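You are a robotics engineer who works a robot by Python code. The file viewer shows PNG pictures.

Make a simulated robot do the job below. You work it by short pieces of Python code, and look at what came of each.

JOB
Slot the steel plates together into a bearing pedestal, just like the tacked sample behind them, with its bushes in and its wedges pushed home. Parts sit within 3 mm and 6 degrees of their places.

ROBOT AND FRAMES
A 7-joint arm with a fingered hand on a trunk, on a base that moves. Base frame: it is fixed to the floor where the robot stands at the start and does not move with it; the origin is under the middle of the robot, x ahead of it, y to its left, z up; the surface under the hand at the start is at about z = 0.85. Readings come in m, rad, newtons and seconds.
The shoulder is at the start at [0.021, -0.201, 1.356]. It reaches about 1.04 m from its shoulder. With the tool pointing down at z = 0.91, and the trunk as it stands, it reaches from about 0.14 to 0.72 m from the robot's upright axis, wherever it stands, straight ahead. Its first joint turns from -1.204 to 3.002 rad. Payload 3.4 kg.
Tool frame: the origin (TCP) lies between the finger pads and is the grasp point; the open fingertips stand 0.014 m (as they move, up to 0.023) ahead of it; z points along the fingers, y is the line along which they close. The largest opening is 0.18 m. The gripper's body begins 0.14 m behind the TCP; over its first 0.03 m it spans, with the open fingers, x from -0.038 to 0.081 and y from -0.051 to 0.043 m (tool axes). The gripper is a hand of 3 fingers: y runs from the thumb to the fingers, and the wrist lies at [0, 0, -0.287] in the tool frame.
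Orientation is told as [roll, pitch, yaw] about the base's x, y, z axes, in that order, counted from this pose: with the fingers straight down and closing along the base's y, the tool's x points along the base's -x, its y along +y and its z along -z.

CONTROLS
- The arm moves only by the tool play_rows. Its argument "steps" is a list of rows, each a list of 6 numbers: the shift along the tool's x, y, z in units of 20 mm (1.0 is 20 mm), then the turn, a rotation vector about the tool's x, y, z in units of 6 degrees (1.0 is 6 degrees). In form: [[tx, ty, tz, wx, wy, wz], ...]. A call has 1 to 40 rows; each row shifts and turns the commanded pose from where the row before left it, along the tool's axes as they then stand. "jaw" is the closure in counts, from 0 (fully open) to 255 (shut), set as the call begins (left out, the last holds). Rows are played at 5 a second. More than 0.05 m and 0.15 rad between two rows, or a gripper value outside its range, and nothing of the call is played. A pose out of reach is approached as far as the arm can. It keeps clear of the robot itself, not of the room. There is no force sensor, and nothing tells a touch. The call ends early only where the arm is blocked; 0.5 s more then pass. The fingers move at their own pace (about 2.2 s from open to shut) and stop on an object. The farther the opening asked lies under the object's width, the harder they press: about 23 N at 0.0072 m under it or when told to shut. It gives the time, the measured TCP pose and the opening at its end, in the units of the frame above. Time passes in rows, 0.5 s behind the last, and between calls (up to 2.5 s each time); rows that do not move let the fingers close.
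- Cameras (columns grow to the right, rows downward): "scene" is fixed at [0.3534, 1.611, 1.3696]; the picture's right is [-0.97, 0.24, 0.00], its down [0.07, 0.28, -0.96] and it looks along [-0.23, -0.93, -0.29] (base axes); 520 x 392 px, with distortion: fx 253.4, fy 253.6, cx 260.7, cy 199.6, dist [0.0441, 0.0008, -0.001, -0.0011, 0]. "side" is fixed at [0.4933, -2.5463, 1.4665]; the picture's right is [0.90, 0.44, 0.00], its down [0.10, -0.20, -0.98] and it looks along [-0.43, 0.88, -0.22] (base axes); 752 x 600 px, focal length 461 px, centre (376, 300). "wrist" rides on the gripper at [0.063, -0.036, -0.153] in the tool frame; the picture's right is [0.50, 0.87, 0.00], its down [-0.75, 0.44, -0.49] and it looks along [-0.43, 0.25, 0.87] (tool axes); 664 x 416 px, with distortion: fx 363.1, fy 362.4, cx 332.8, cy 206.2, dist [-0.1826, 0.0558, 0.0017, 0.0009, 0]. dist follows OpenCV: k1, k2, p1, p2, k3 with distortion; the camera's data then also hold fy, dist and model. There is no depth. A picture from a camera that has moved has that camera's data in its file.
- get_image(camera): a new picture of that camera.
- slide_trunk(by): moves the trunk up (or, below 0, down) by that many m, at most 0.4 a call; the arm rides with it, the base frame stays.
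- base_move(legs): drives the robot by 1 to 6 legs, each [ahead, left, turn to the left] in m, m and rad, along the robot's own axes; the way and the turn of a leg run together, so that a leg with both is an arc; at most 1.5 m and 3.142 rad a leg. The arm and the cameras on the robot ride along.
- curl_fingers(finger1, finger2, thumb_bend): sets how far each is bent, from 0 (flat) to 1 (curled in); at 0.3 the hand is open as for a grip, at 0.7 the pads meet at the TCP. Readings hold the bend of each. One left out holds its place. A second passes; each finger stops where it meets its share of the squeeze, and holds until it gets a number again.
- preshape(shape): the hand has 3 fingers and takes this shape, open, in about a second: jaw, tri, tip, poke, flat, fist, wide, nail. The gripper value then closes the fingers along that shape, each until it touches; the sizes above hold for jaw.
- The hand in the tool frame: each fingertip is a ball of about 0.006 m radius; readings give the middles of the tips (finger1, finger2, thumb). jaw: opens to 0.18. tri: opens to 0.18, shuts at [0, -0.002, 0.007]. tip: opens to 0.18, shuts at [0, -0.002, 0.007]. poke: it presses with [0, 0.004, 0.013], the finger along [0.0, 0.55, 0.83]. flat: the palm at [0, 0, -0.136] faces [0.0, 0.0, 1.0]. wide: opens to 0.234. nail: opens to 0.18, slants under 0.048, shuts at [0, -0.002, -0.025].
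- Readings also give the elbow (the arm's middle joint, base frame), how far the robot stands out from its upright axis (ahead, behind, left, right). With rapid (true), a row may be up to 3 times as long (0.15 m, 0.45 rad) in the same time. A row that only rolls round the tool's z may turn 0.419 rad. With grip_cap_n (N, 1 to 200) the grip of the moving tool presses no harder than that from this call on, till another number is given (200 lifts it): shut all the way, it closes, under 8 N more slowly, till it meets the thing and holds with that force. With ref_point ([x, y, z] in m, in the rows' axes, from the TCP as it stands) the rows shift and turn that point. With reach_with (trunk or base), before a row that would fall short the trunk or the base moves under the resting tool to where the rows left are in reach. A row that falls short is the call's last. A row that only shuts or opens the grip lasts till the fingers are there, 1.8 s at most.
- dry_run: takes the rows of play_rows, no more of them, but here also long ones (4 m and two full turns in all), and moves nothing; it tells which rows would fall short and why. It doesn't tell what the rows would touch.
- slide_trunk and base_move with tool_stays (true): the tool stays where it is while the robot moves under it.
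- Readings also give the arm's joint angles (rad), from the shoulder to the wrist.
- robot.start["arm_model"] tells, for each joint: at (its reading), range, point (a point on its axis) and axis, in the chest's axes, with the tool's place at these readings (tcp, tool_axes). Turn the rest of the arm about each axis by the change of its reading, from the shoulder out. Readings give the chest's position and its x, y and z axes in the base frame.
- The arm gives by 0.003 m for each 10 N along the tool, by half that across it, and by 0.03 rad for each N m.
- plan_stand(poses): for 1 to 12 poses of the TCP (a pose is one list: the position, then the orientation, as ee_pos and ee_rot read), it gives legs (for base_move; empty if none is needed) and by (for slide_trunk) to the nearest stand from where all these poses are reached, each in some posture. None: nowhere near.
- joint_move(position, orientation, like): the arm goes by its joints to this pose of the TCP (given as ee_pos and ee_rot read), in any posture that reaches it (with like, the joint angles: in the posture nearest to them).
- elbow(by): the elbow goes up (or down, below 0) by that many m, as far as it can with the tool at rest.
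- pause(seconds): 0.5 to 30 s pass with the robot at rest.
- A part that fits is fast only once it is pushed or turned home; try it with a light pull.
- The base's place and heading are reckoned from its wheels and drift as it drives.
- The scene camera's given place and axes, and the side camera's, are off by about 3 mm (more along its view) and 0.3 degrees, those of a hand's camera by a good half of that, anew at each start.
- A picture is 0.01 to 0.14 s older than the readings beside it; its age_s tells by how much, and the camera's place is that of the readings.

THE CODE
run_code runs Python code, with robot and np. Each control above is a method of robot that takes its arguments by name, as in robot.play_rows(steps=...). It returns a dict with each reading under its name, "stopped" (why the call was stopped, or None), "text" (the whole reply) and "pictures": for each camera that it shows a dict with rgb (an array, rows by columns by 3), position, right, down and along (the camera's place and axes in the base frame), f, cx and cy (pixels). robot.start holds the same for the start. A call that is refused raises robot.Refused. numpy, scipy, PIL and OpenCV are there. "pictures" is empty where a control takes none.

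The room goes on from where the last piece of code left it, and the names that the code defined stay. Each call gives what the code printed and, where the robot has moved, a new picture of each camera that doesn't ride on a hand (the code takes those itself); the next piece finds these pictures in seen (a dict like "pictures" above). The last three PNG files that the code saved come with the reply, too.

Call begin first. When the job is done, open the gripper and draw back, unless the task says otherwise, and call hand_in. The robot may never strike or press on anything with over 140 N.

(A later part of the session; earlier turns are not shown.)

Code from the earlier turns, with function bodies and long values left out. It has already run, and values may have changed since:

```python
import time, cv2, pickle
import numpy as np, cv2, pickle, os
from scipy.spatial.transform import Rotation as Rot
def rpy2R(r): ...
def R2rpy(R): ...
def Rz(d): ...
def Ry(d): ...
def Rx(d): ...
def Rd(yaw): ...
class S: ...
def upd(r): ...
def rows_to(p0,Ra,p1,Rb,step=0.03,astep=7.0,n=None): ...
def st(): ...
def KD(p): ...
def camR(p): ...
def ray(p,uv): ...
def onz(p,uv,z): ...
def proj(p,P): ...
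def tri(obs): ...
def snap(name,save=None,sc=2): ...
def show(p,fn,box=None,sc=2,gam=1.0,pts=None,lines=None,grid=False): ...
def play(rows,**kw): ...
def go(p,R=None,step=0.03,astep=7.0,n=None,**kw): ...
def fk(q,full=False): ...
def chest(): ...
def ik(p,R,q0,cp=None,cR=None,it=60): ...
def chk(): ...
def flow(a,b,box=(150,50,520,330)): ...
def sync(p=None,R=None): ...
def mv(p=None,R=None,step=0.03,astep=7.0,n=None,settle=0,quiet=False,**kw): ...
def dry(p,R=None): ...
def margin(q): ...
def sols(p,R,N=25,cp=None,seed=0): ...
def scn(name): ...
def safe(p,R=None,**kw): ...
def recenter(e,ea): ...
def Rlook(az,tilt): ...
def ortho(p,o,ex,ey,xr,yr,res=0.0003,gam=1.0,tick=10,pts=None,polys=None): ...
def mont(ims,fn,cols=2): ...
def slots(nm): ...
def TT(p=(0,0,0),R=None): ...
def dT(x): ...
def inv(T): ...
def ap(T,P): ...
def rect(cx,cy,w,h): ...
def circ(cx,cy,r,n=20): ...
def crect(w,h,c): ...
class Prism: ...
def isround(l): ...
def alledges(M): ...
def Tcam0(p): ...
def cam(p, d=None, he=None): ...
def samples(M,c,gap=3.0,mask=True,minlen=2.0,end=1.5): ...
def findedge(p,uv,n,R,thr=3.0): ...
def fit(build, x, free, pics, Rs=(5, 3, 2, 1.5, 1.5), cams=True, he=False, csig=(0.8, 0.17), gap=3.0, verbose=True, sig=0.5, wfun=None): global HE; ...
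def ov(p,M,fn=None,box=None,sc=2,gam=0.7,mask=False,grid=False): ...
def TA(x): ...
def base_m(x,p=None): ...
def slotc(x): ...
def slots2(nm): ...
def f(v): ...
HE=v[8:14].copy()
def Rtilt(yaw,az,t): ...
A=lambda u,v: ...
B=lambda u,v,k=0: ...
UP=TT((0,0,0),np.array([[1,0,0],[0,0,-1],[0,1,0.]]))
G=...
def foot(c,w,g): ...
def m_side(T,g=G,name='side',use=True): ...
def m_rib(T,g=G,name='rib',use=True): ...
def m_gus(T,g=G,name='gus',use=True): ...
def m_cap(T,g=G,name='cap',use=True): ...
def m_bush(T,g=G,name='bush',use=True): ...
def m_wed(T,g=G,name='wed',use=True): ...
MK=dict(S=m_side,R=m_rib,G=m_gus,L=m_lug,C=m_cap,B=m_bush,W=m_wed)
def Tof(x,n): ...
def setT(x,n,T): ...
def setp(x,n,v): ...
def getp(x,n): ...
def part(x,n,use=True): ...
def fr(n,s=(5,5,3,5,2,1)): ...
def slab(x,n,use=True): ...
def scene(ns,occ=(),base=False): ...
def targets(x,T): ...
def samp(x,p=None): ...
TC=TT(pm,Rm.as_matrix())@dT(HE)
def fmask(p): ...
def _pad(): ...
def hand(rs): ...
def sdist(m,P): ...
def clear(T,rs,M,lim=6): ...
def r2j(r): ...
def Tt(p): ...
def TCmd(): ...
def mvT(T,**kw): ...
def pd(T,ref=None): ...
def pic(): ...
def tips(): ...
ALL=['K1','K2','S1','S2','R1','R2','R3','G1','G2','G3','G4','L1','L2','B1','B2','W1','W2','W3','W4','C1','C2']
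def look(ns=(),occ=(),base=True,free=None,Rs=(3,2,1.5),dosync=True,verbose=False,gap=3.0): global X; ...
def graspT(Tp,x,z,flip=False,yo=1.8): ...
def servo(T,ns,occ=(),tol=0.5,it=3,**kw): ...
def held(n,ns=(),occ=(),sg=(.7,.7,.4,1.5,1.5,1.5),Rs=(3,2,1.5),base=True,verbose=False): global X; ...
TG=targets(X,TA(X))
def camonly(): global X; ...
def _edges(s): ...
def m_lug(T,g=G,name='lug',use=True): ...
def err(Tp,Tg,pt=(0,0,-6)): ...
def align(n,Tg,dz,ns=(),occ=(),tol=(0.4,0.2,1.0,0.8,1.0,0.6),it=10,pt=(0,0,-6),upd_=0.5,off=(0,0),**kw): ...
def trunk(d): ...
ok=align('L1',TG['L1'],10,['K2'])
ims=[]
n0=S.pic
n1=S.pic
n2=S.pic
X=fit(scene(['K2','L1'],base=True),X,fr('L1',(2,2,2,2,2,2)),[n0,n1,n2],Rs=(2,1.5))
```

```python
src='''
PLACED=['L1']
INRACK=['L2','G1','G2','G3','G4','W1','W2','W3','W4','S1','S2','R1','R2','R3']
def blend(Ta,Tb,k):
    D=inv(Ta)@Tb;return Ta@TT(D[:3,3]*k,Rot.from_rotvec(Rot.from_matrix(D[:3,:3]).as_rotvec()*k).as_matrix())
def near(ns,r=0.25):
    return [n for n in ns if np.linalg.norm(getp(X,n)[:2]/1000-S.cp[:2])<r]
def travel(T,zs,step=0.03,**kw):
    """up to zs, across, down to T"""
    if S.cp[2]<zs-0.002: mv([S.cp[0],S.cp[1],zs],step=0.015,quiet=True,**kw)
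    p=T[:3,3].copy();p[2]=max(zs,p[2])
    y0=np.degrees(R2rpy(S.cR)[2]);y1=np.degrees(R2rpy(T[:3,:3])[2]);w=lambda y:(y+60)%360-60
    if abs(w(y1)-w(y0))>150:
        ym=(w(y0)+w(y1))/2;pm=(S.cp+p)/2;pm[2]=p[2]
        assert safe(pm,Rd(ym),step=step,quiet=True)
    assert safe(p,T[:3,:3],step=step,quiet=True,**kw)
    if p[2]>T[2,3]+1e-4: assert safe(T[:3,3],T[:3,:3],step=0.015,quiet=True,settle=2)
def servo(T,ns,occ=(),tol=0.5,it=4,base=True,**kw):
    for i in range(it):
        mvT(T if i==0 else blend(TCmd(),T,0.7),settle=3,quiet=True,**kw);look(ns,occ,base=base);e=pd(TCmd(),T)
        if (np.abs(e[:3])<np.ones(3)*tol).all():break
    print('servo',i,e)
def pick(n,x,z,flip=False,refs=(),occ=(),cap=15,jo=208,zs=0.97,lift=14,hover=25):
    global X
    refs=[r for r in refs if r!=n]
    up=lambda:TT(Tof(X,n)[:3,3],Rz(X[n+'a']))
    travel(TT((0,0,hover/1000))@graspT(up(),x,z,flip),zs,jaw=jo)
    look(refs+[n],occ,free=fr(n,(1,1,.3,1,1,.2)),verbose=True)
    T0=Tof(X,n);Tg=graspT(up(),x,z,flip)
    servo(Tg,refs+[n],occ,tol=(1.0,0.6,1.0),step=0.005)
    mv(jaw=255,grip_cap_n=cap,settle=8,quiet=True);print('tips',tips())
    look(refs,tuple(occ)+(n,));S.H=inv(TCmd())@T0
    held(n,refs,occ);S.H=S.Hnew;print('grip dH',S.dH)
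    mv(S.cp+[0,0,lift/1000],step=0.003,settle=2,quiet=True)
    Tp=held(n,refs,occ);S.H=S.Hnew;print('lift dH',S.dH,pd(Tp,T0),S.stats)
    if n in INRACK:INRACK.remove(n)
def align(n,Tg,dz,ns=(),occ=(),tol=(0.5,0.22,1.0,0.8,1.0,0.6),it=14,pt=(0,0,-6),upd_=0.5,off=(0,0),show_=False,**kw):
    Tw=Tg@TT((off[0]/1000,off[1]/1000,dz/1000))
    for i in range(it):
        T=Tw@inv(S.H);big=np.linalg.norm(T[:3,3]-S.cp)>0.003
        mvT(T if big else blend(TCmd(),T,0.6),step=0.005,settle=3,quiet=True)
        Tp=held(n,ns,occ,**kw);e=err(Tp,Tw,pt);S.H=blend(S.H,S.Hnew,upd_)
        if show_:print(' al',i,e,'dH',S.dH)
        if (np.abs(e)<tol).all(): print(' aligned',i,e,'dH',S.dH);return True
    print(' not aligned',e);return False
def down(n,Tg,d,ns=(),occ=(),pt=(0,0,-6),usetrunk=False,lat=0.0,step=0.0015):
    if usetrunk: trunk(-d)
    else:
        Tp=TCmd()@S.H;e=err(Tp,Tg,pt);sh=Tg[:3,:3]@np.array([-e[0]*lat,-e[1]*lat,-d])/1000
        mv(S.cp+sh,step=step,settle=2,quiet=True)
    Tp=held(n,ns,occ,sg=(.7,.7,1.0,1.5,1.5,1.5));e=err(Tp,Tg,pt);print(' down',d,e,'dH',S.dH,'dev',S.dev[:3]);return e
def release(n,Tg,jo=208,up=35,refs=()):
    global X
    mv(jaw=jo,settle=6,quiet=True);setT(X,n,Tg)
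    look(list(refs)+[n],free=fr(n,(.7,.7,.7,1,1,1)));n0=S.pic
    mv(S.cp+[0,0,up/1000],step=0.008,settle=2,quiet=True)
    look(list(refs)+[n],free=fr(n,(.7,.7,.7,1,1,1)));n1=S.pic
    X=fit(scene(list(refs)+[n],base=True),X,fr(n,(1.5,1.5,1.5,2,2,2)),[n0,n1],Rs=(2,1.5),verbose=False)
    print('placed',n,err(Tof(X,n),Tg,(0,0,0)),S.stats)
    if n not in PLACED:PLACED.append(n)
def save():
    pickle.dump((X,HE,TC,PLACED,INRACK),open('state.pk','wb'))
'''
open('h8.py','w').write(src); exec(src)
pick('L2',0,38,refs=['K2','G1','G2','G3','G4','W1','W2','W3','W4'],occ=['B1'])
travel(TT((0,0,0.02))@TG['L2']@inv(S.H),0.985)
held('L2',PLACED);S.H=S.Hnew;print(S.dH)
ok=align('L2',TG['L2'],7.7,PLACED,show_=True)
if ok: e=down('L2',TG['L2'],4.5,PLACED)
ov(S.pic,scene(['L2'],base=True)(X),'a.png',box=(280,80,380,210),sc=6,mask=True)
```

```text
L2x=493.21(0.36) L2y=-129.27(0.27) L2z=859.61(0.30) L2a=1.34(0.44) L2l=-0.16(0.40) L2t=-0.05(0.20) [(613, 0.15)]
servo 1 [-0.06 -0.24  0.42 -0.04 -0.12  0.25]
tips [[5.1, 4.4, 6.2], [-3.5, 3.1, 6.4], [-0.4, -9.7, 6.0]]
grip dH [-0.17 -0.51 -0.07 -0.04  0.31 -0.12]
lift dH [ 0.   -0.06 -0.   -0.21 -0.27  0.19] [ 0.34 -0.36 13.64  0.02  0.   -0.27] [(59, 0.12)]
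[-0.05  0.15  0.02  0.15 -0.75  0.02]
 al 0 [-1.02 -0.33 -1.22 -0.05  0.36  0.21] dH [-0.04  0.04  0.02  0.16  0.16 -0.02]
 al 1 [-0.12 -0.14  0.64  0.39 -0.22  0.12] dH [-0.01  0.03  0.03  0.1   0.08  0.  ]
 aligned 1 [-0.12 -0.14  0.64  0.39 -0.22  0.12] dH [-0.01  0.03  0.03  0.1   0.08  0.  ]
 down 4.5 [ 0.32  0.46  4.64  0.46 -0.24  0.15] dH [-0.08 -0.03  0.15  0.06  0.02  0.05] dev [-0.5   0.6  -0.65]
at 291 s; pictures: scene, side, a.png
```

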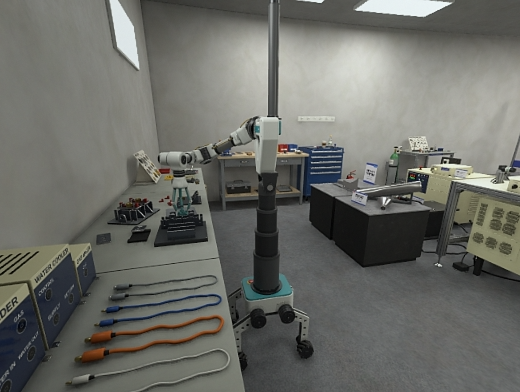

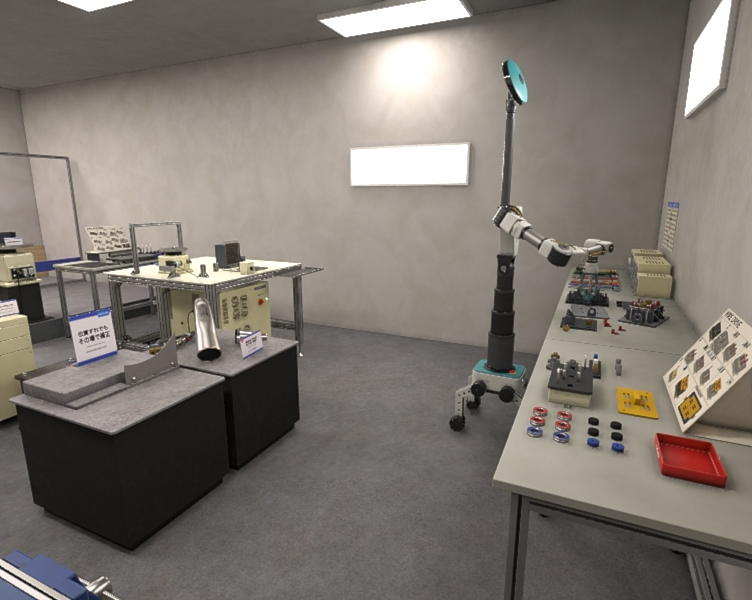

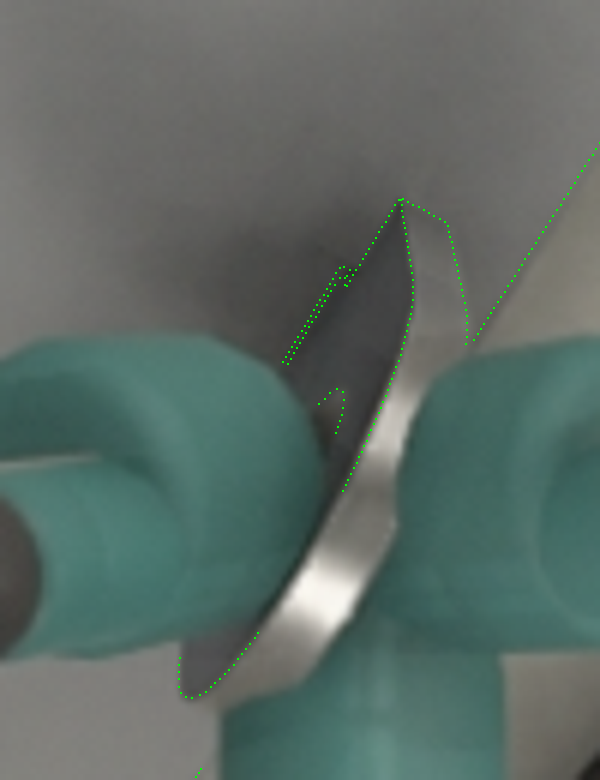

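```python
e=down('L2',TG['L2'],2,PLACED,lat=0.7)
if e[2]<3.5:
    e=down('L2',TG['L2'],e[2]+1.2,PLACED,lat=0.5)
    if e[2]>-0.3: e=down('L2',TG['L2'],1.2,PLACED)
    if e[2]<0.3: release('L2',TG['L2'],refs=PLACED)
```

```text
down 2 [ 0.37 -0.02  1.56  1.79  0.13 -0.08] dH [-0.04  0.03  0.08 -0.18  1.42  0.05] dev [-0.65 -1.23  0.96]
 down 2.76 [-0.3  -0.09 -1.14  0.51 -0.13  0.19] dH [ 0.1   0.05  0.31  0.07  0.14 -0.17] dev [0.8  0.31 0.2 ]
placed L2 [-0.   -0.15 -0.62 -0.1  -0.16  0.15] [(338, 0.11), (334, 0.18)]
at 297 s; pictures: scene, side
```

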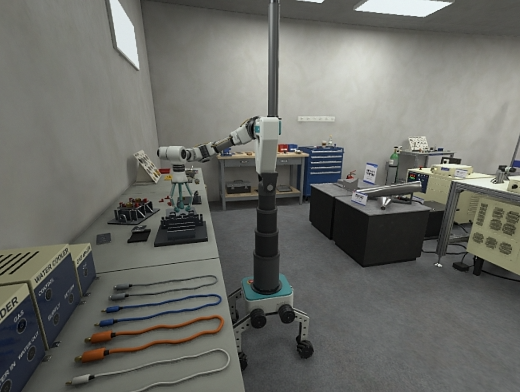

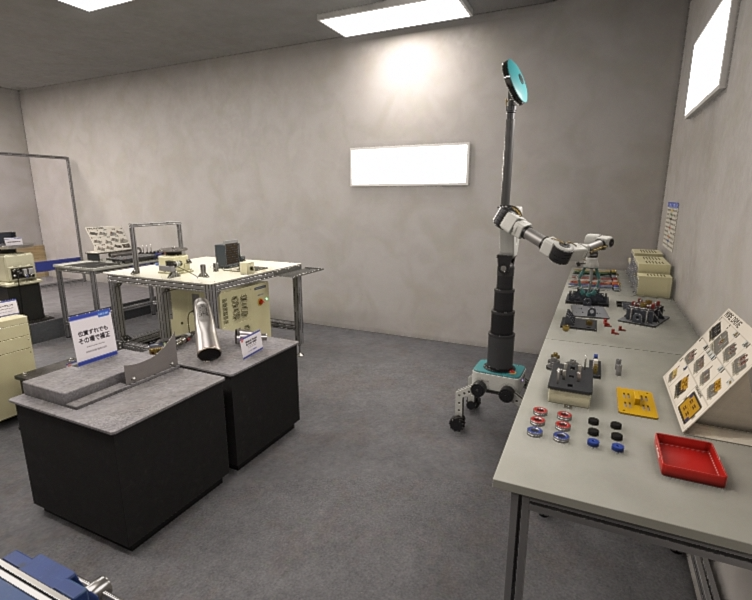

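```python
def insert(n,Tg,refs,ft=6.,tries=4,**kw):
    for k in range(tries):
        if not align(n,Tg,ft+1.5,refs,**kw): return False
        H0=S.H.copy()
        e=down(n,Tg,4.0,refs)
        if e[2]>3.2: e=down(n,Tg,2.0,refs,lat=0.6)
        if e[2]>3.2 and np.abs(S.dH[:3]).max()<0.6: e=down(n,Tg,1.2,refs,lat=0.6)
        if e[2]<=3.2 and np.abs(S.dH[:3]).max()<0.9 and np.abs(e[:2]).max()<1.3:
            e=down(n,Tg,e[2]+1.0,refs,lat=0.5)
            if e[2]>-0.2: e=down(n,Tg,1.2,refs)
            return e[2]<0.4
        print('  not in, up again')
        mv(S.cp+[0,0,0.005],step=0.002,settle=2,quiet=True)
        held(n,refs,sg=(1.5,1,1.5,2,2,2));print('  dH',S.dH);S.H=S.Hnew
        if np.abs(S.dH[:3]).max()>1.2: return False
    return False
TGN=dict(G1='G3',G2='G4',G3='G1',G4='G2')
def rackrefs(): return ['K2']+[n for n in INRACK if n[0] in 'GW']
pick('G1',-4,30,refs=rackrefs(),occ=['B1'])
a=ov(S.pic,scene(['G1'])(X),None,box=(280,90,390,220),sc=6,mask=True)
Tg=TG[TGN['G1']]
travel(TT((0,0,0.02))@Tg@inv(S.H),0.97)
held('G1',PLACED);S.H=S.Hnew;print(S.dH)
b=ov(S.pic,scene(['G1'],base=True)(X),None,box=(280,90,390,220),sc=6,mask=True)
mont([a,b],'m.png')
```

```text
G1x=402.51(0.26) G1y=-86.36(0.26) G1z=859.36(0.30) G1a=1.43(0.55) G1l=-0.38(0.41) G1t=-0.04(0.19) [(811, 0.26)]
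servo 0 [ 0.07 -0.1  -0.93  0.34 -0.21  0.03]
tips [[2.9, 3.6, 6.8], [-4.9, 3.9, 5.9], [-0.5, -7.2, 5.8]]
grip dH [ 0.65 -0.02  0.11 -0.3  -0.35 -0.87]
lift dH [ 0.88  0.01  0.04 -1.    0.8   1.22] [ 0.08  0.71 14.57  0.42  0.33 -1.49] [(69, 0.16)]
[ 0.21 -0.4  -0.05  0.12  0.09  0.61]
at 314 s; pictures: scene, side, m.png
```

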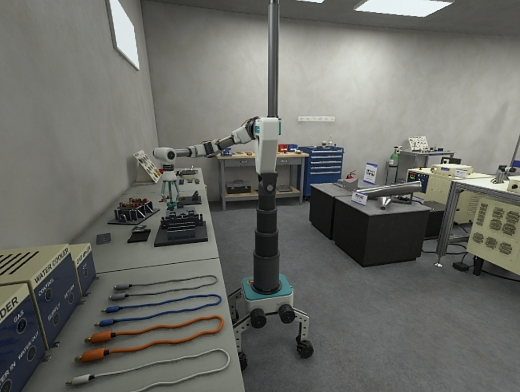

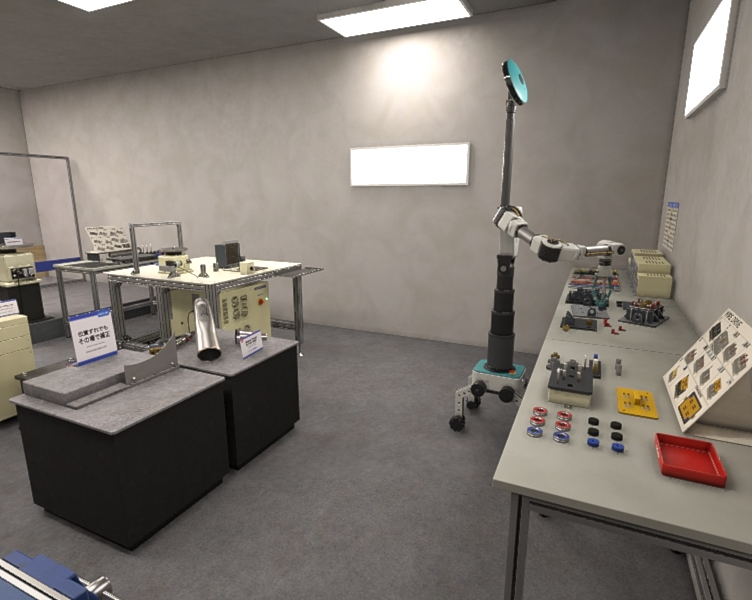

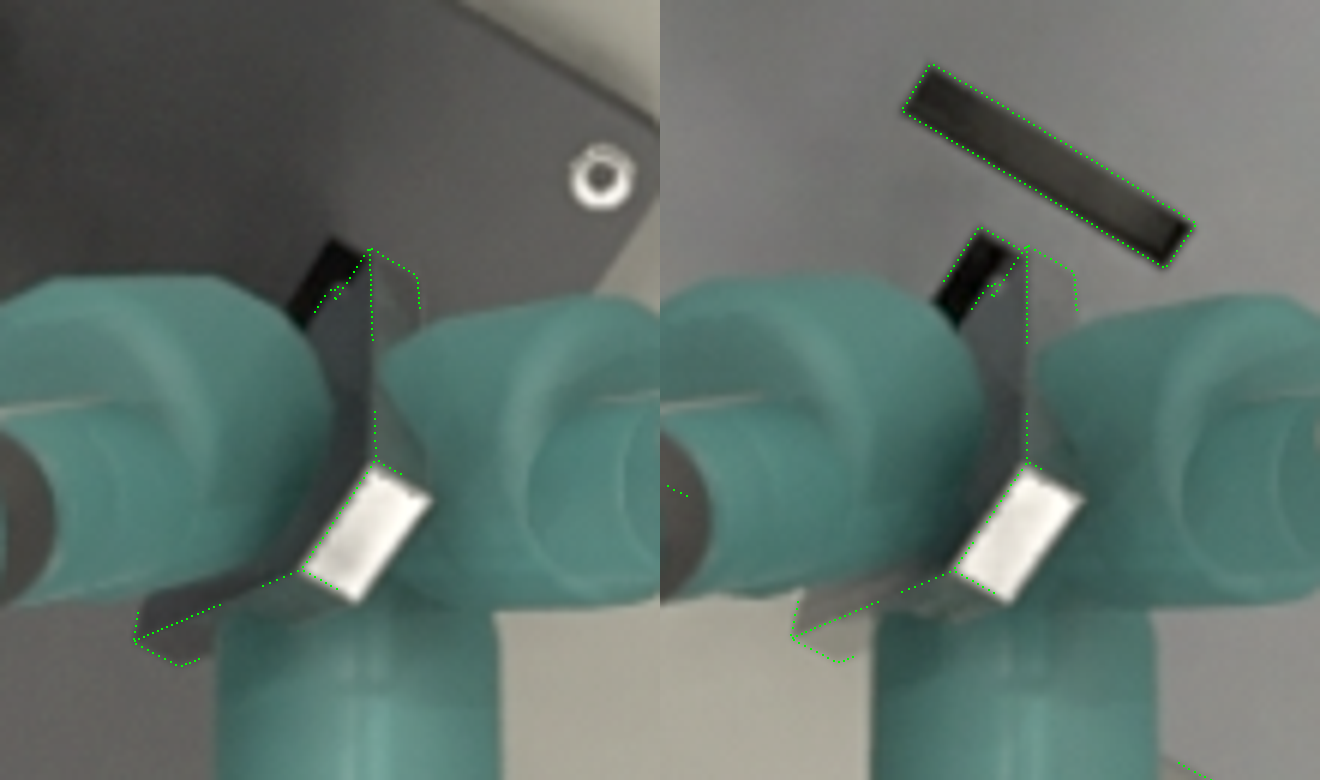

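```python
src='''
def teal(p):
    if 'tl' not in p:
        a=p['rgb'].astype(float);p['tl']=(a[...,1]>a[...,0]*1.3+4)&(a[...,2]>a[...,0]*1.15+2)&(a[...,1]>a[...,2]*0.99)
    return p['tl']
FREEZ=[-0.001]
def samples(M,c,gap=3.0,mask=True,minlen=2.0,end=1.5):
    E0,E1,nm=alledges(M);a=proj(c,E0);b=proj(c,E1);L=np.linalg.norm(a-b,axis=1)
    ok=(L>minlen)&(L<1500)&(a[:,0]>-5000)&(b[:,0]>-5000)
    idx=[];ss=[];Z=np.zeros((0,2))
    for i in np.nonzero(ok)[0]:
        n=max(1,int((L[i]-2*end)/gap));m=min(end/L[i],0.5)
        s_=m+(np.arange(n)+.5)/n*(1-2*m);idx+=[i]*n;ss+=list(s_)
    idx=np.array(idx,int);ss=np.array(ss)
    if len(idx)==0:return idx,ss,Z,Z,nm
    P=E0[idx]+(E1[idx]-E0[idx])*ss[:,None];uv=proj(c,P)
    Xc=(P-c['position'])@camR(c);H,W=c['rgb'].shape[:2]
    k=(uv[:,0]>5)&(uv[:,0]<W-6)&(uv[:,1]>5)&(uv[:,1]<H-6)&(np.hypot(Xc[:,0],Xc[:,1])<1.5*Xc[:,2])
    idx,ss,P,uv,Xc=idx[k],ss[k],P[k],uv[k],Xc[k]
    if len(idx)==0:return idx,ss,Z,Z,nm
    t=proj(c,P+(E1[idx]-E0[idx])*1e-3)-uv;t/=np.linalg.norm(t,axis=1)[:,None]+1e-12;n=np.c_[-t[:,1],t[:,0]]
    if mask:
        at=lambda m,q:m[q[:,1].round().astype(int),q[:,0].round().astype(int)]
        k=~at(fmask(c),uv);Pt=ap(TC,Xc);tl=teal(c)
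        k|=(Pt[:,2]<FREEZ[0])&(np.abs(Pt[:,1])<0.012)&(np.abs(Pt[:,0])<0.03)&((~at(tl,uv+2*n)&~at(tl,uv+4*n))|(~at(tl,uv-2*n)&~at(tl,uv-4*n)))
        idx,ss,P,uv,n=idx[k],ss[k],P[k],uv[k],n[k]
    for m in M:
        if len(idx)==0:break
        k=~m.blocks(np.array(c['position']),P);idx,ss,P,uv,n=idx[k],ss[k],P[k],uv[k],n[k]
    return idx,ss,uv,n,nm
'''
open('h9.py','w').write(src); exec(src)
for i in range(2):
    held('G1',PLACED,verbose=True);S.H=S.Hnew
b=ov(S.pic,scene(['G1'],base=True)(X),'a.png',box=(280,90,390,220),sc=5,mask=True)
ok=insert('G1',Tg,PLACED);print(ok)
if ok: release('G1',Tg,refs=PLACED,up=40)
```

```text
Dx=0.20(0.21) Dy=-0.11(0.12) Dz=-0.04(0.37) Da=0.04(0.38) Dl=0.35(0.24) Dt=0.37(0.30) [(93, 0.29)]
Dx=0.10(0.21) Dy=0.02(0.12) Dz=-0.03(0.37) Da=-0.10(0.38) Dl=0.05(0.25) Dt=0.10(0.28) [(94, 0.31)]
 aligned 2 [-0.21  0.    0.55 -0.03 -0.09 -0.41] dH [ 0.03 -0.01 -0.05 -0.12  0.07 -0.03]
 down 4.0 [ 0.44 -0.35  3.33  0.33  0.09  0.13] dH [ 0.06  0.07 -0.19  0.01  0.31  0.13] dev [-0.68 -0.71  0.55]
 down 2.0 [-0.3   0.22  1.84 -0.62  0.38  0.52] dH [-0.21  0.23 -0.1   0.43 -0.59  0.43] dev [-0.    0.6  -0.42]
 down 2.84 [ 0.32  0.21  0.01 -0.15 -1.43 -0.31] dH [ 0.07  0.19  0.07 -0.44 -0.13 -1.37] dev [ 0.68 -0.02 -0.69]
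 down 1.2 [ 0.52  0.21 -0.44 -0.26 -0.62 -0.53] dH [ 0.23  0.21  0.15 -0.63 -0.23 -0.56] dev [-0.58  0.05 -0.74]
True
placed G1 [ 0.17  0.21 -0.94 -0.39  0.43 -0.24] [(505, 0.18), (447, 0.2)]
at 325 s; pictures: scene, side, a.png
```

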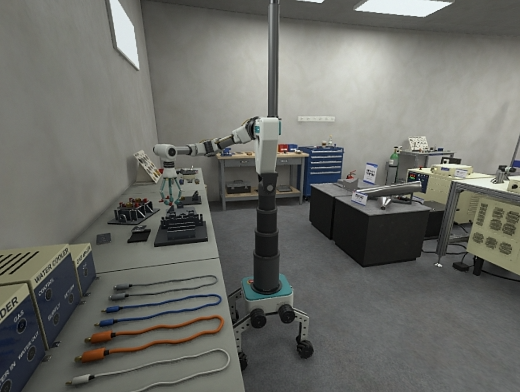

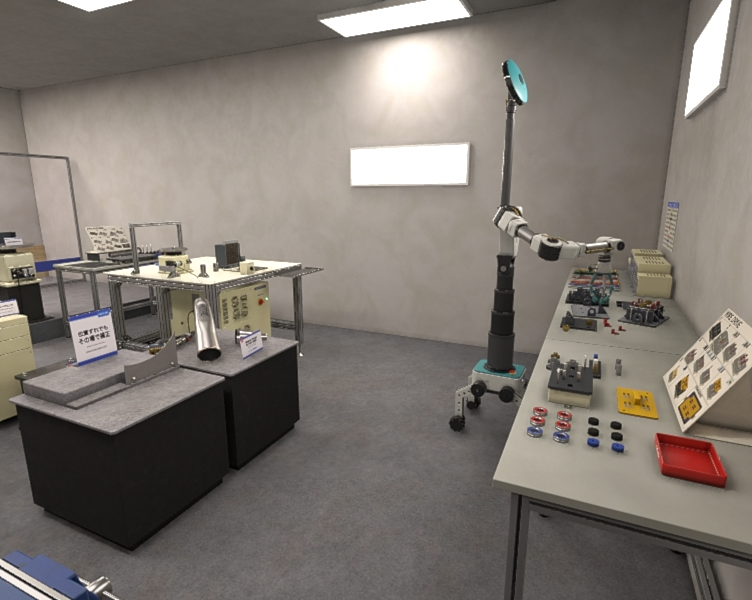

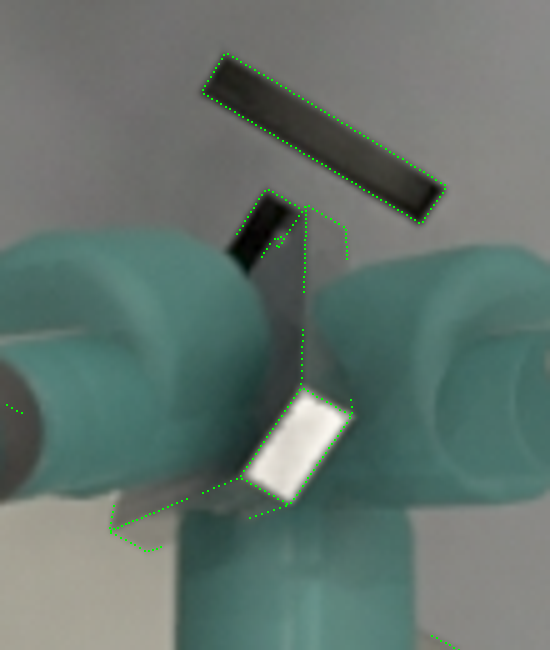

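```python
def gusset(n):
    pick(n,-4,30,refs=rackrefs(),occ=['B1'])
    Tg=TG[TGN[n]]
    travel(TT((0,0,0.02))@Tg@inv(S.H),0.97)
    for i in range(2): held(n,PLACED);S.H=S.Hnew
    print(S.dH,S.stats,S.r['joint angles'])
    ok=insert(n,Tg,PLACED);print(ok)
    if ok: release(n,Tg,refs=PLACED,up=40)
    return ok
t0=time.time()
if gusset('G2'): 
    print(time.time()-t0)
    gusset('G3')
save()
ov(S.pic,scene(PLACED,base=True)(X),'a.png',sc=1.7,mask=True)
```

```text
G2x=403.59(0.26) G2y=-131.50(0.26) G2z=859.44(0.30) G2a=1.59(0.55) G2l=-0.45(0.41) G2t=0.00(0.19) [(626, 0.21)]
servo 1 [ 0.74  0.03 -0.24  0.15  0.07 -0.06]
tips [[2.8, 3.8, 7.5], [-5.1, 3.4, 6.1], [0.1, -8.0, 6.7]]
grip dH [ 0.55 -0.05  0.01  0.07  1.12  0.48]
lift dH [ 0.18  0.03 -0.08 -0.01  0.31  0.14] [ 0.12  0.06 13.8   1.42  0.63  0.05] [(87, 0.22)]
[ 0.12  0.02 -0.   -0.08 -0.    0.22] [(99, 0.26)] [1.086, 0.562, -1.208, 1.546, -2.004, 1.641, 2.325]
 aligned 2 [ 0.08 -0.03 -0.65  0.4   0.11  0.02] dH [ 0.05 -0.02 -0.04 -0.09  0.1   0.01]
 down 4.0 [0.68 0.05 2.6  0.81 0.15 0.11] dH [ 0.06  0.02 -0.09  0.11  0.46 -0.08] dev [-0.6  -0.22  0.18]
 down 3.6 [ 0.33  0.19 -0.31  0.45  0.1   0.32] dH [-0.05  0.02 -0.12  0.24  0.12 -0.04] dev [-0.01  0.2  -0.7 ]
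True
placed G2 [ 0.1  -0.09 -0.87 -0.45  0.39  0.36] [(496, 0.18), (427, 0.23)]
101.31563138961792
G3x=404.63(0.26) G3y=-176.72(0.25) G3z=859.36(0.30) G3a=1.71(0.53) G3l=-0.52(0.40) G3t=0.00(0.19) [(511, 0.19)]
servo 0 [ 0.91  0.01  0.19 -0.03 -0.3   0.09]
tips [[3.2, 4.1, 6.8], [-4.8, 4.6, 6.4], [0.3, -7.9, 6.6]]
grip dH [ 0.57 -0.04  0.05 -0.82  0.78  0.84]
lift dH [ 0.19  0.08 -0.05 -0.49  0.43  0.06] [ 0.42  0.51 14.15  1.21  0.99 -1.3 ] [(92, 0.21)]
[-0.03 -0.01  0.1  -0.04  0.04  0.01] [(91, 0.22)] [1.052, 0.915, -1.265, 1.829, -1.878, 1.546, -0.859]
 aligned 2 [ 0.33 -0.15 -0.16 -0.17  0.13  0.45] dH [-0.06 -0.05  0.09  0.1   0.04  0.05]
 down 4.0 [ 0.58 -0.2   4.56  0.24  0.13  0.45] dH [-0.08 -0.1   0.26  0.04  0.41  0.02] dev [-0.32 -0.24 -1.01]
 down 2.0 [ 0.15 -0.09  2.2  -0.08  0.08  0.47] dH [-0.12 -0.11  0.32  0.05  0.08  0.02] dev [0.04 0.11 0.44]
 down 3.2 [ 0.03 -0.2  -0.92  0.12  0.04  0.28] dH [ 0.07 -0.07  0.48 -0.13  0.3  -0.09] dev [ 0.19 -0.26  0.07]
True
placed G3 [-0.42 -0.5   0.2   0.02  0.15  0.11] [(469, 0.14), (389, 0.15)]
at 384 s; pictures: scene, side, a.png
```

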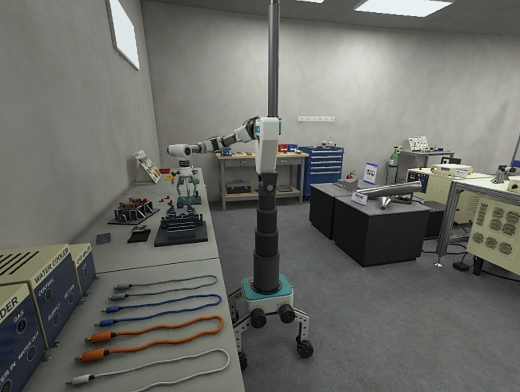

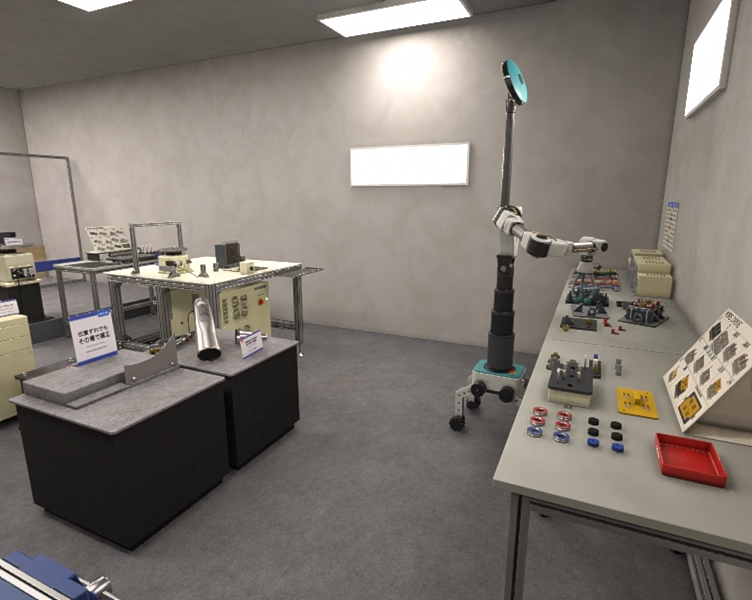

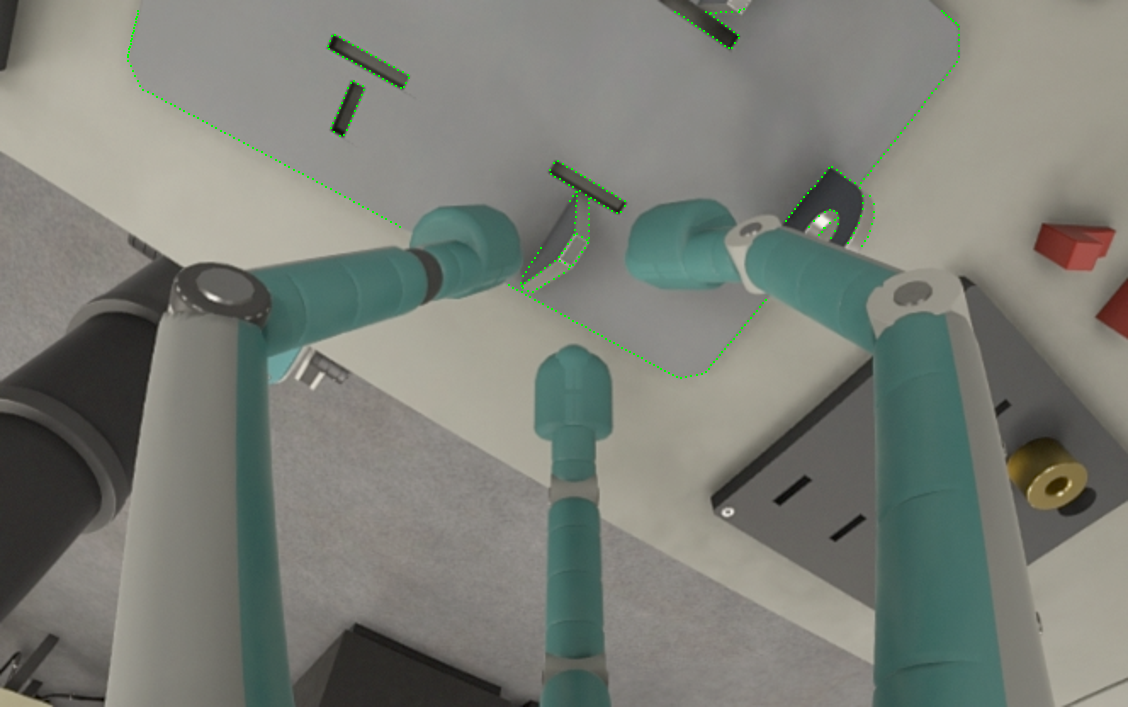

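```python
ok=gusset('G4');save()
if ok:
    ns=[]
    for pp,yw in [([0.49,0.17,0.97],230),([0.48,0.10,0.97],60)]:
        travel(TT(pp,Rd(yw)),0.97,jaw=60);mv(settle=4,quiet=True);ns.append(look(PLACED))
    free={}
    for n in PLACED: free.update(fr(n,(1,1,1,1,1,1)))
    X=fit(scene(PLACED,base=True),X,free,ns,Rs=(2,1.5),verbose=False,gap=4)
    for n in PLACED: print(n,err(Tof(X,n),TG[TGN.get(n,n)],(0,0,0)))
    ov(S.pic,scene(PLACED,base=True)(X),'a.png',sc=1.7,mask=True)
```

```text
G4x=405.55(0.27) G4y=-221.70(0.26) G4z=859.30(0.30) G4a=1.72(0.52) G4l=-0.47(0.40) G4t=-0.02(0.19) [(465, 0.18)]
servo 0 [-0.8  -0.15 -0.92  0.06  0.05  0.06]
tips [[2.9, 4.1, 6.3], [-5.6, 3.7, 6.1], [0.3, -7.9, 7.2]]
grip dH [ 0.98 -0.2   0.11  0.05  0.17 -0.85]
lift dH [ 0.5  -0.69 -0.06 -0.32  0.71  0.5 ] [ 0.18 -0.13 12.92  0.94 -0.4  -0.44] [(78, 0.19)]
[ 0.76 -0.54  0.06 -2.76 -0.18  1.59] [(89, 0.23)] [1.096, 0.731, -1.337, 1.874, -1.943, 1.583, -0.621]
 aligned 3 [ 0.19 -0.21  0.08 -0.17 -0.04 -0.28] dH [ 0.04 -0.03  0.07 -0.14  0.01  0.05]
 down 4.0 [ 0.42  0.34  2.98 -0.07 -0.45 -0.38] dH [-0.07 -0.1   0.35 -0.15  0.03 -0.1 ] dev [-0.04  0.58  0.94]
 down 3.98 [-0.16 -0.05  0.23 -0.14  0.13 -0.08] dH [-0.19 -0.08  0.4   0.12  0.07  0.14] dev [-0.18 -0.19 -1.22]
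 down 1.2 [ 0.16 -0.38 -0.81  0.17 -0.2  -0.32] dH [ 0.03 -0.08  0.41 -0.15  0.25 -0.09] dev [ 0.14 -0.51 -0.14]
True
placed G4 [-0.25 -0.44  0.06 -0.03 -0.15 -0.04] [(663, 0.21), (544, 0.21)]
L1 [ 0.29 -0.36 -0.1   0.1  -0.1   0.03]
L2 [ 0.01 -0.15 -0.51 -0.08 -0.15  0.21]
G1 [ 0.1   0.03  0.09 -0.3   0.24 -0.09]
G2 [ 0.07 -0.36  0.04  0.    0.09  0.29]
G3 [-0.36 -0.22  0.13  0.1   0.18  0.15]
G4 [-0.2  -0.27 -0.07 -0.22 -0.14  0.05]
at 434 s; pictures: scene, side, a.png
```

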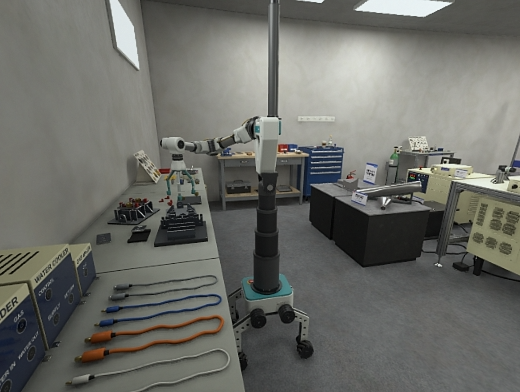

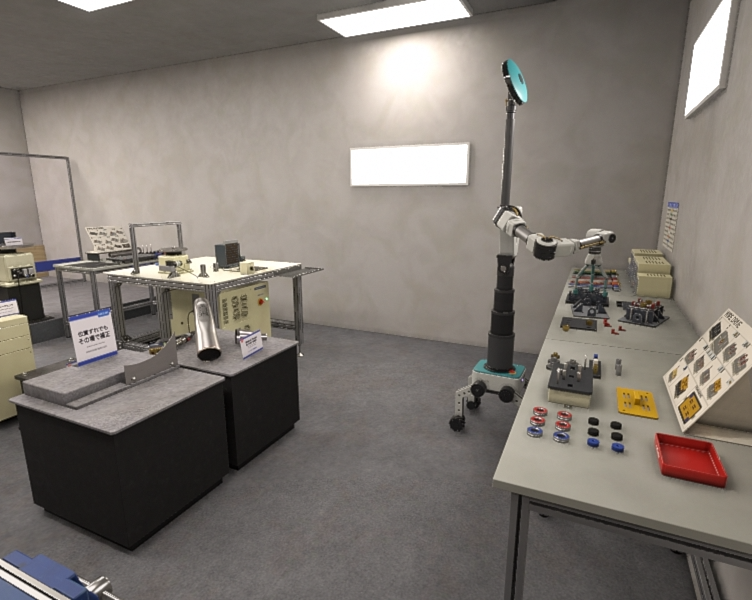

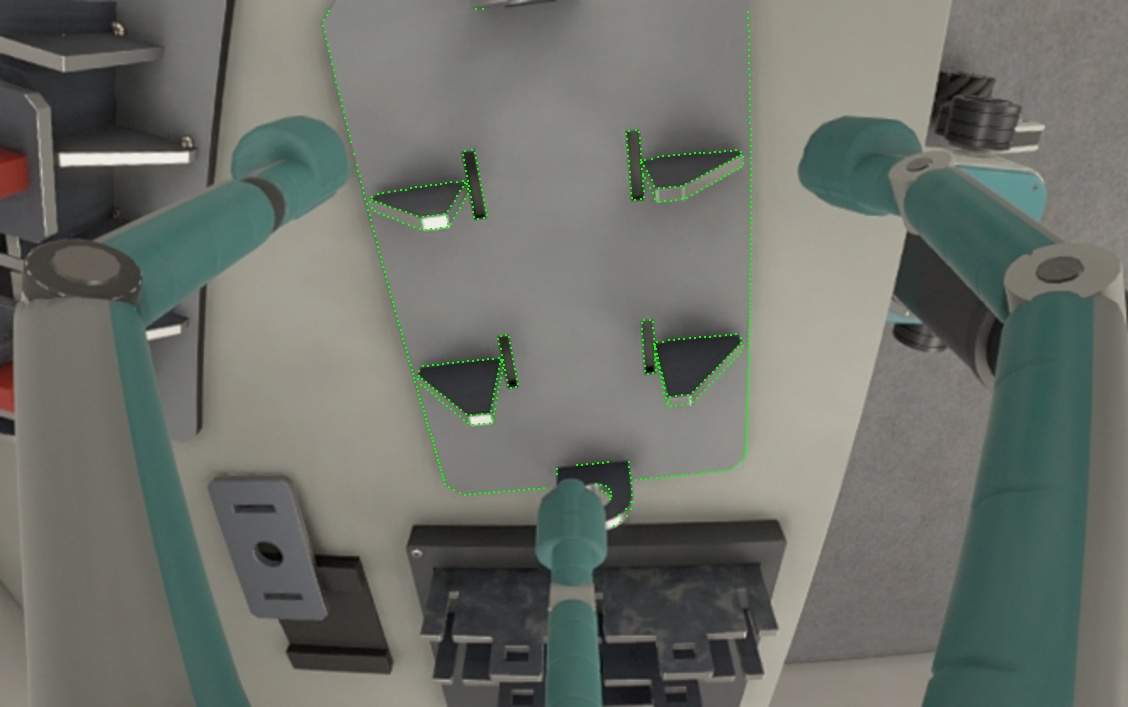

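```python
mv(jaw=200,settle=6,quiet=True,grip_cap_n=200)
for f,t in [(0.62,0.62),(0.62,0.68),(0.62,0.70),(0.62,0.72),(0.62,0.75),(0.62,0.8),(0.64,0.6),(0.66,0.6)]:
    r=upd(robot.curl_fingers(finger1=f,finger2=f,thumb_bend=t));print(f,t,tips(),r['bend'],r['grip_width'],r['shape'])
mv(jaw=200,settle=6,quiet=True);print(tips())
```

```text
0.62 0.62 [[21.0, 13.4, 6.6], [-21.2, 11.4, 6.4], [0.3, -24.4, 7.4]] [0.62, 0.62, 0.61] 0.0276 fingers
0.62 0.68 [[21.0, 13.4, 6.6], [-21.2, 11.4, 6.4], [-0.1, -11.5, 6.7]] [0.62, 0.62, 0.68] 0.0169 fingers
0.62 0.7 [[21.0, 13.4, 6.6], [-21.2, 11.4, 6.4], [-0.6, -5.2, 6.3]] [0.62, 0.62, 0.7] 0.0135 fingers
0.62 0.72 [[21.0, 13.4, 6.6], [-21.2, 11.4, 6.4], [0.0, -1.3, 4.6]] [0.62, 0.62, 0.72] 0.0105 fingers
0.62 0.75 [[21.0, 13.4, 6.6], [-21.2, 11.4, 6.4], [0.4, 4.8, 1.7]] [0.62, 0.62, 0.75] 0.0082 fingers
0.62 0.8 [[21.0, 13.4, 6.6], [-21.2, 11.4, 6.4], [0.0, 16.3, -3.9]] [0.62, 0.62, 0.8] 0.0099 fingers
0.64 0.6 [[17.7, 11.0, 6.8], [-18.5, 10.2, 7.1], [0.0, -27.8, 6.3]] [0.64, 0.64, 0.6] 0.0272 fingers
0.66 0.6 [[14.5, 7.8, 7.4], [-13.3, 8.0, 6.6], [0.5, -28.5, 7.0]] [0.66, 0.66, 0.6] 0.0239 fingers
[[22.5, 12.6, 7.8], [-23.2, 13.3, 6.4], [0.7, -26.5, 7.0]]
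at 447 s; pictures: scene, side
```

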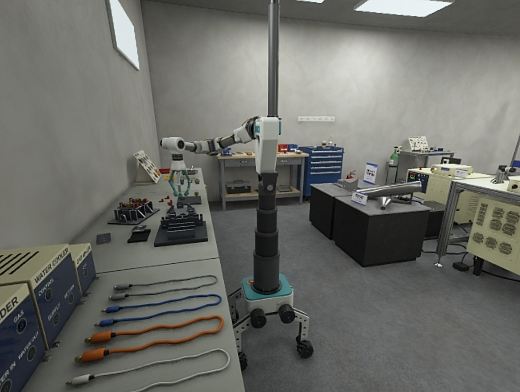

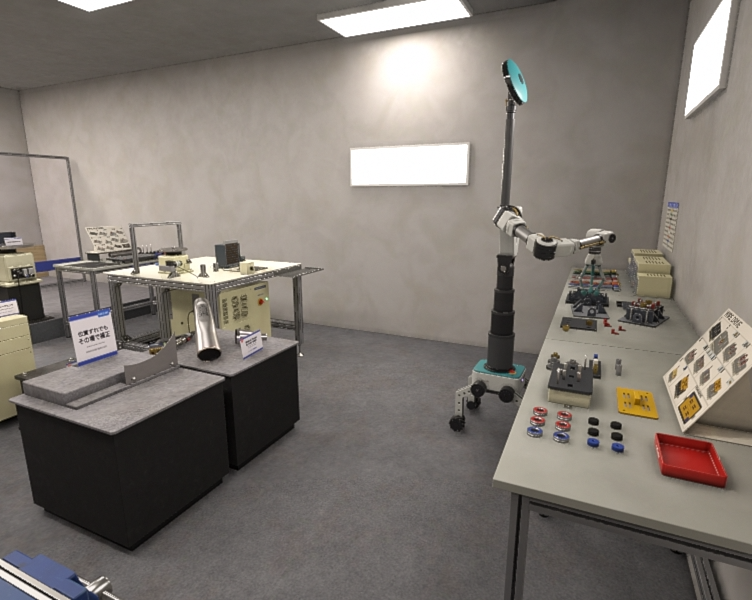

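```python
def k1refs(n): return ['K1']+[r for r in INRACK if r[0] in 'SR' and r!=n]+near(PLACED,0.2)
def curl(f,t): 
    r=upd(robot.curl_fingers(finger1=f,finger2=f,thumb_bend=t));return r
n='S1';refs=k1refs(n)
up=lambda:TT(Tof(X,n)[:3,3],Rz(X[n+'a']))
Tg=graspT(up(),0,23,yo=-2.3)
M=scene(ALL,base=True)(X);print(clear(Tg,[29,29,20],M))
travel(TT((0,0,0.06))@Tg,0.99,jaw=190)
curl(0.59,0.63);print(tips())
refs=k1refs(n)
look(refs+[n],free=fr(n,(1,1,.3,1,1,.2)),verbose=True);print(S.dev)
T0=Tof(X,n);Tg=graspT(up(),0,23,yo=-2.3)
servo(TT((0,0,0.03))@Tg,refs+[n],tol=1.5,step=0.008)
servo(Tg,refs+[n],tol=(1.0,0.6,1.0),step=0.006);n0=S.pic
r=curl(0.665,0.77);print(tips(),r['bend'],r['grip_width'])
upd(robot.pause(seconds=1.0));print(tips())
look(refs,(n,));S.H=inv(TCmd())@T0;print(pd(S.H))
held(n,refs,verbose=True,Rs=(5,3,2,1.5));print(S.dH)
ov(S.pic,scene([n])(X),'a.png',sc=2,mask=True)
```

```text
{'f1:K1': 3.7, 'f1:S1': 0.9, 'f1:S2': 5.9, 'f2:K1': 3.7, 'f2:S1': 0.9, 'f2:S2': 5.9, 'th:K1': 4.7}
[[26.4, 15.6, 6.8], [-26.8, 15.6, 7.1], [-0.5, -22.2, 6.2]]
S1x=462.94(0.16) S1y=325.75(0.17) S1z=855.96(0.20) S1a=1.15(0.05) S1l=-0.17(0.15) S1t=-0.07(0.13) [(1324, 0.25)]
[-1.39 -0.57  0.94 -0.01  0.05  0.12]
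servo 0 [ 1.41  1.44  0.21  0.04  0.01 -0.06]
servo 2 [ 0.18  0.13  0.55  0.02  0.01 -0.02]
[[12.5, 7.9, 8.2], [-13.8, 7.3, 7.9], [0.0, -3.2, 3.8]] [0.66, 0.66, 0.74] 0.0029
[[12.5, 7.9, 8.2], [-13.8, 7.3, 7.9], [0.0, -3.2, 3.8]]
[ -0.31   1.5   29.31  -0.01 179.97   0.35]
Dx=0.09(0.07) Dy=1.37(0.10) Dz=-0.45(0.13) Da=-0.24(0.04) Dl=2.08(0.11) Dt=-0.45(0.08) [(574, 0.6)]
[ 0.09  1.37 -0.45 -0.24  2.08 -0.45]
at 459 s; pictures: scene, side, a.png
```

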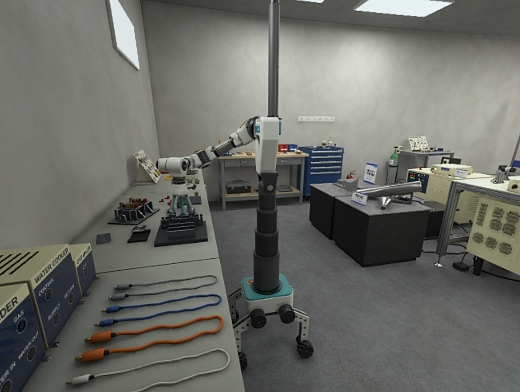

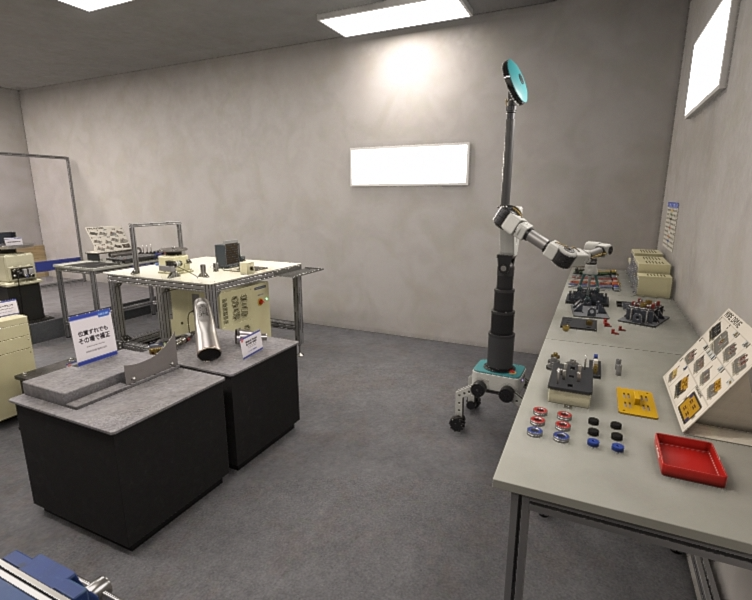

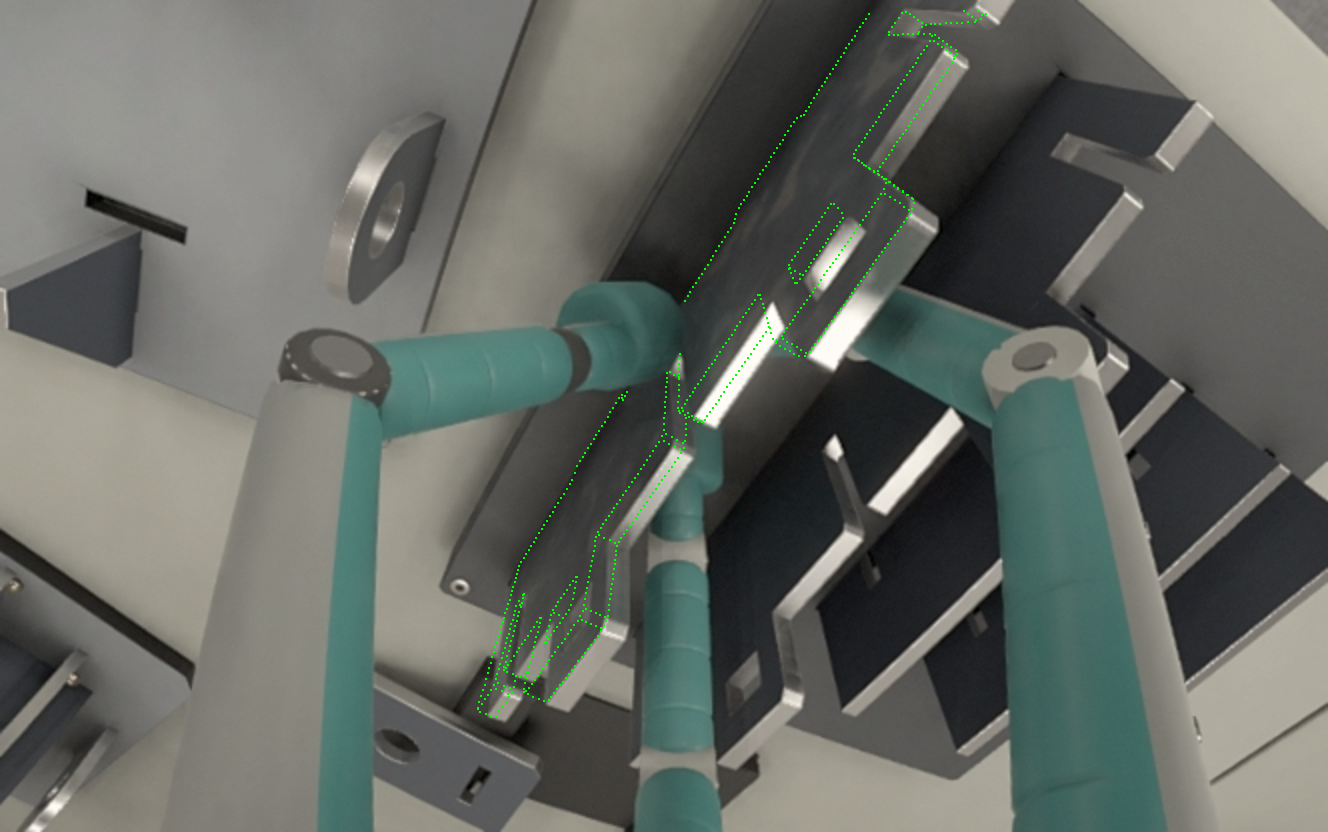

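```python
curl(0.60,0.63);mv(jaw=205,settle=5,quiet=True);setT(X,n,T0)
look(refs+[n],free=fr(n,(1,1,.3,1,1,.2)),verbose=True,Rs=(4,3,2,1.5));print(S.dev)
T0=Tof(X,n);Tg=graspT(up(),0,48,yo=1.6)
mvT(Tg,step=0.006,quiet=True)
servo(Tg,refs+[n],tol=(0.6,0.5,1.0),step=0.006);n0=S.pic
mv(jaw=255,grip_cap_n=200,settle=10,quiet=True);print(tips(),S.r['bend'],S.r['grip_width'])
look(refs,(n,));S.H=inv(TCmd())@T0;print(pd(S.H))
held(n,refs,verbose=True,Rs=(5,3,2,1.5));print(S.dH)
ov(S.pic,scene([n])(X),'a.png',box=(190,0,520,400),sc=2.5,mask=True)
```

```text
S1x=463.04(0.09) S1y=325.21(0.11) S1z=855.90(0.12) S1a=1.11(0.03) S1l=-0.31(0.10) S1t=-0.23(0.08) [(1655, 0.27)]
[-0.28 -0.54  0.42  0.09  0.04 -0.01]
servo 1 [ 0.35 -0.31 -0.76  0.01  0.06  0.44]
[[3.6, 2.2, 5.6], [-3.3, 1.1, 6.1], [0.0, -6.3, 5.3]] [0.71, 0.71, 0.69] 0.0043
[ -0.24  -1.18  54.68   0.65 179.68   0.36]
Dx=0.08(0.13) Dy=2.00(0.08) Dz=-0.25(0.30) Da=-0.24(0.06) Dl=3.96(0.11) Dt=-0.76(0.23) [(381, 0.25)]
[ 0.08  2.   -0.25 -0.24  3.96 -0.76]
at 469 s; pictures: scene, side, a.png
```

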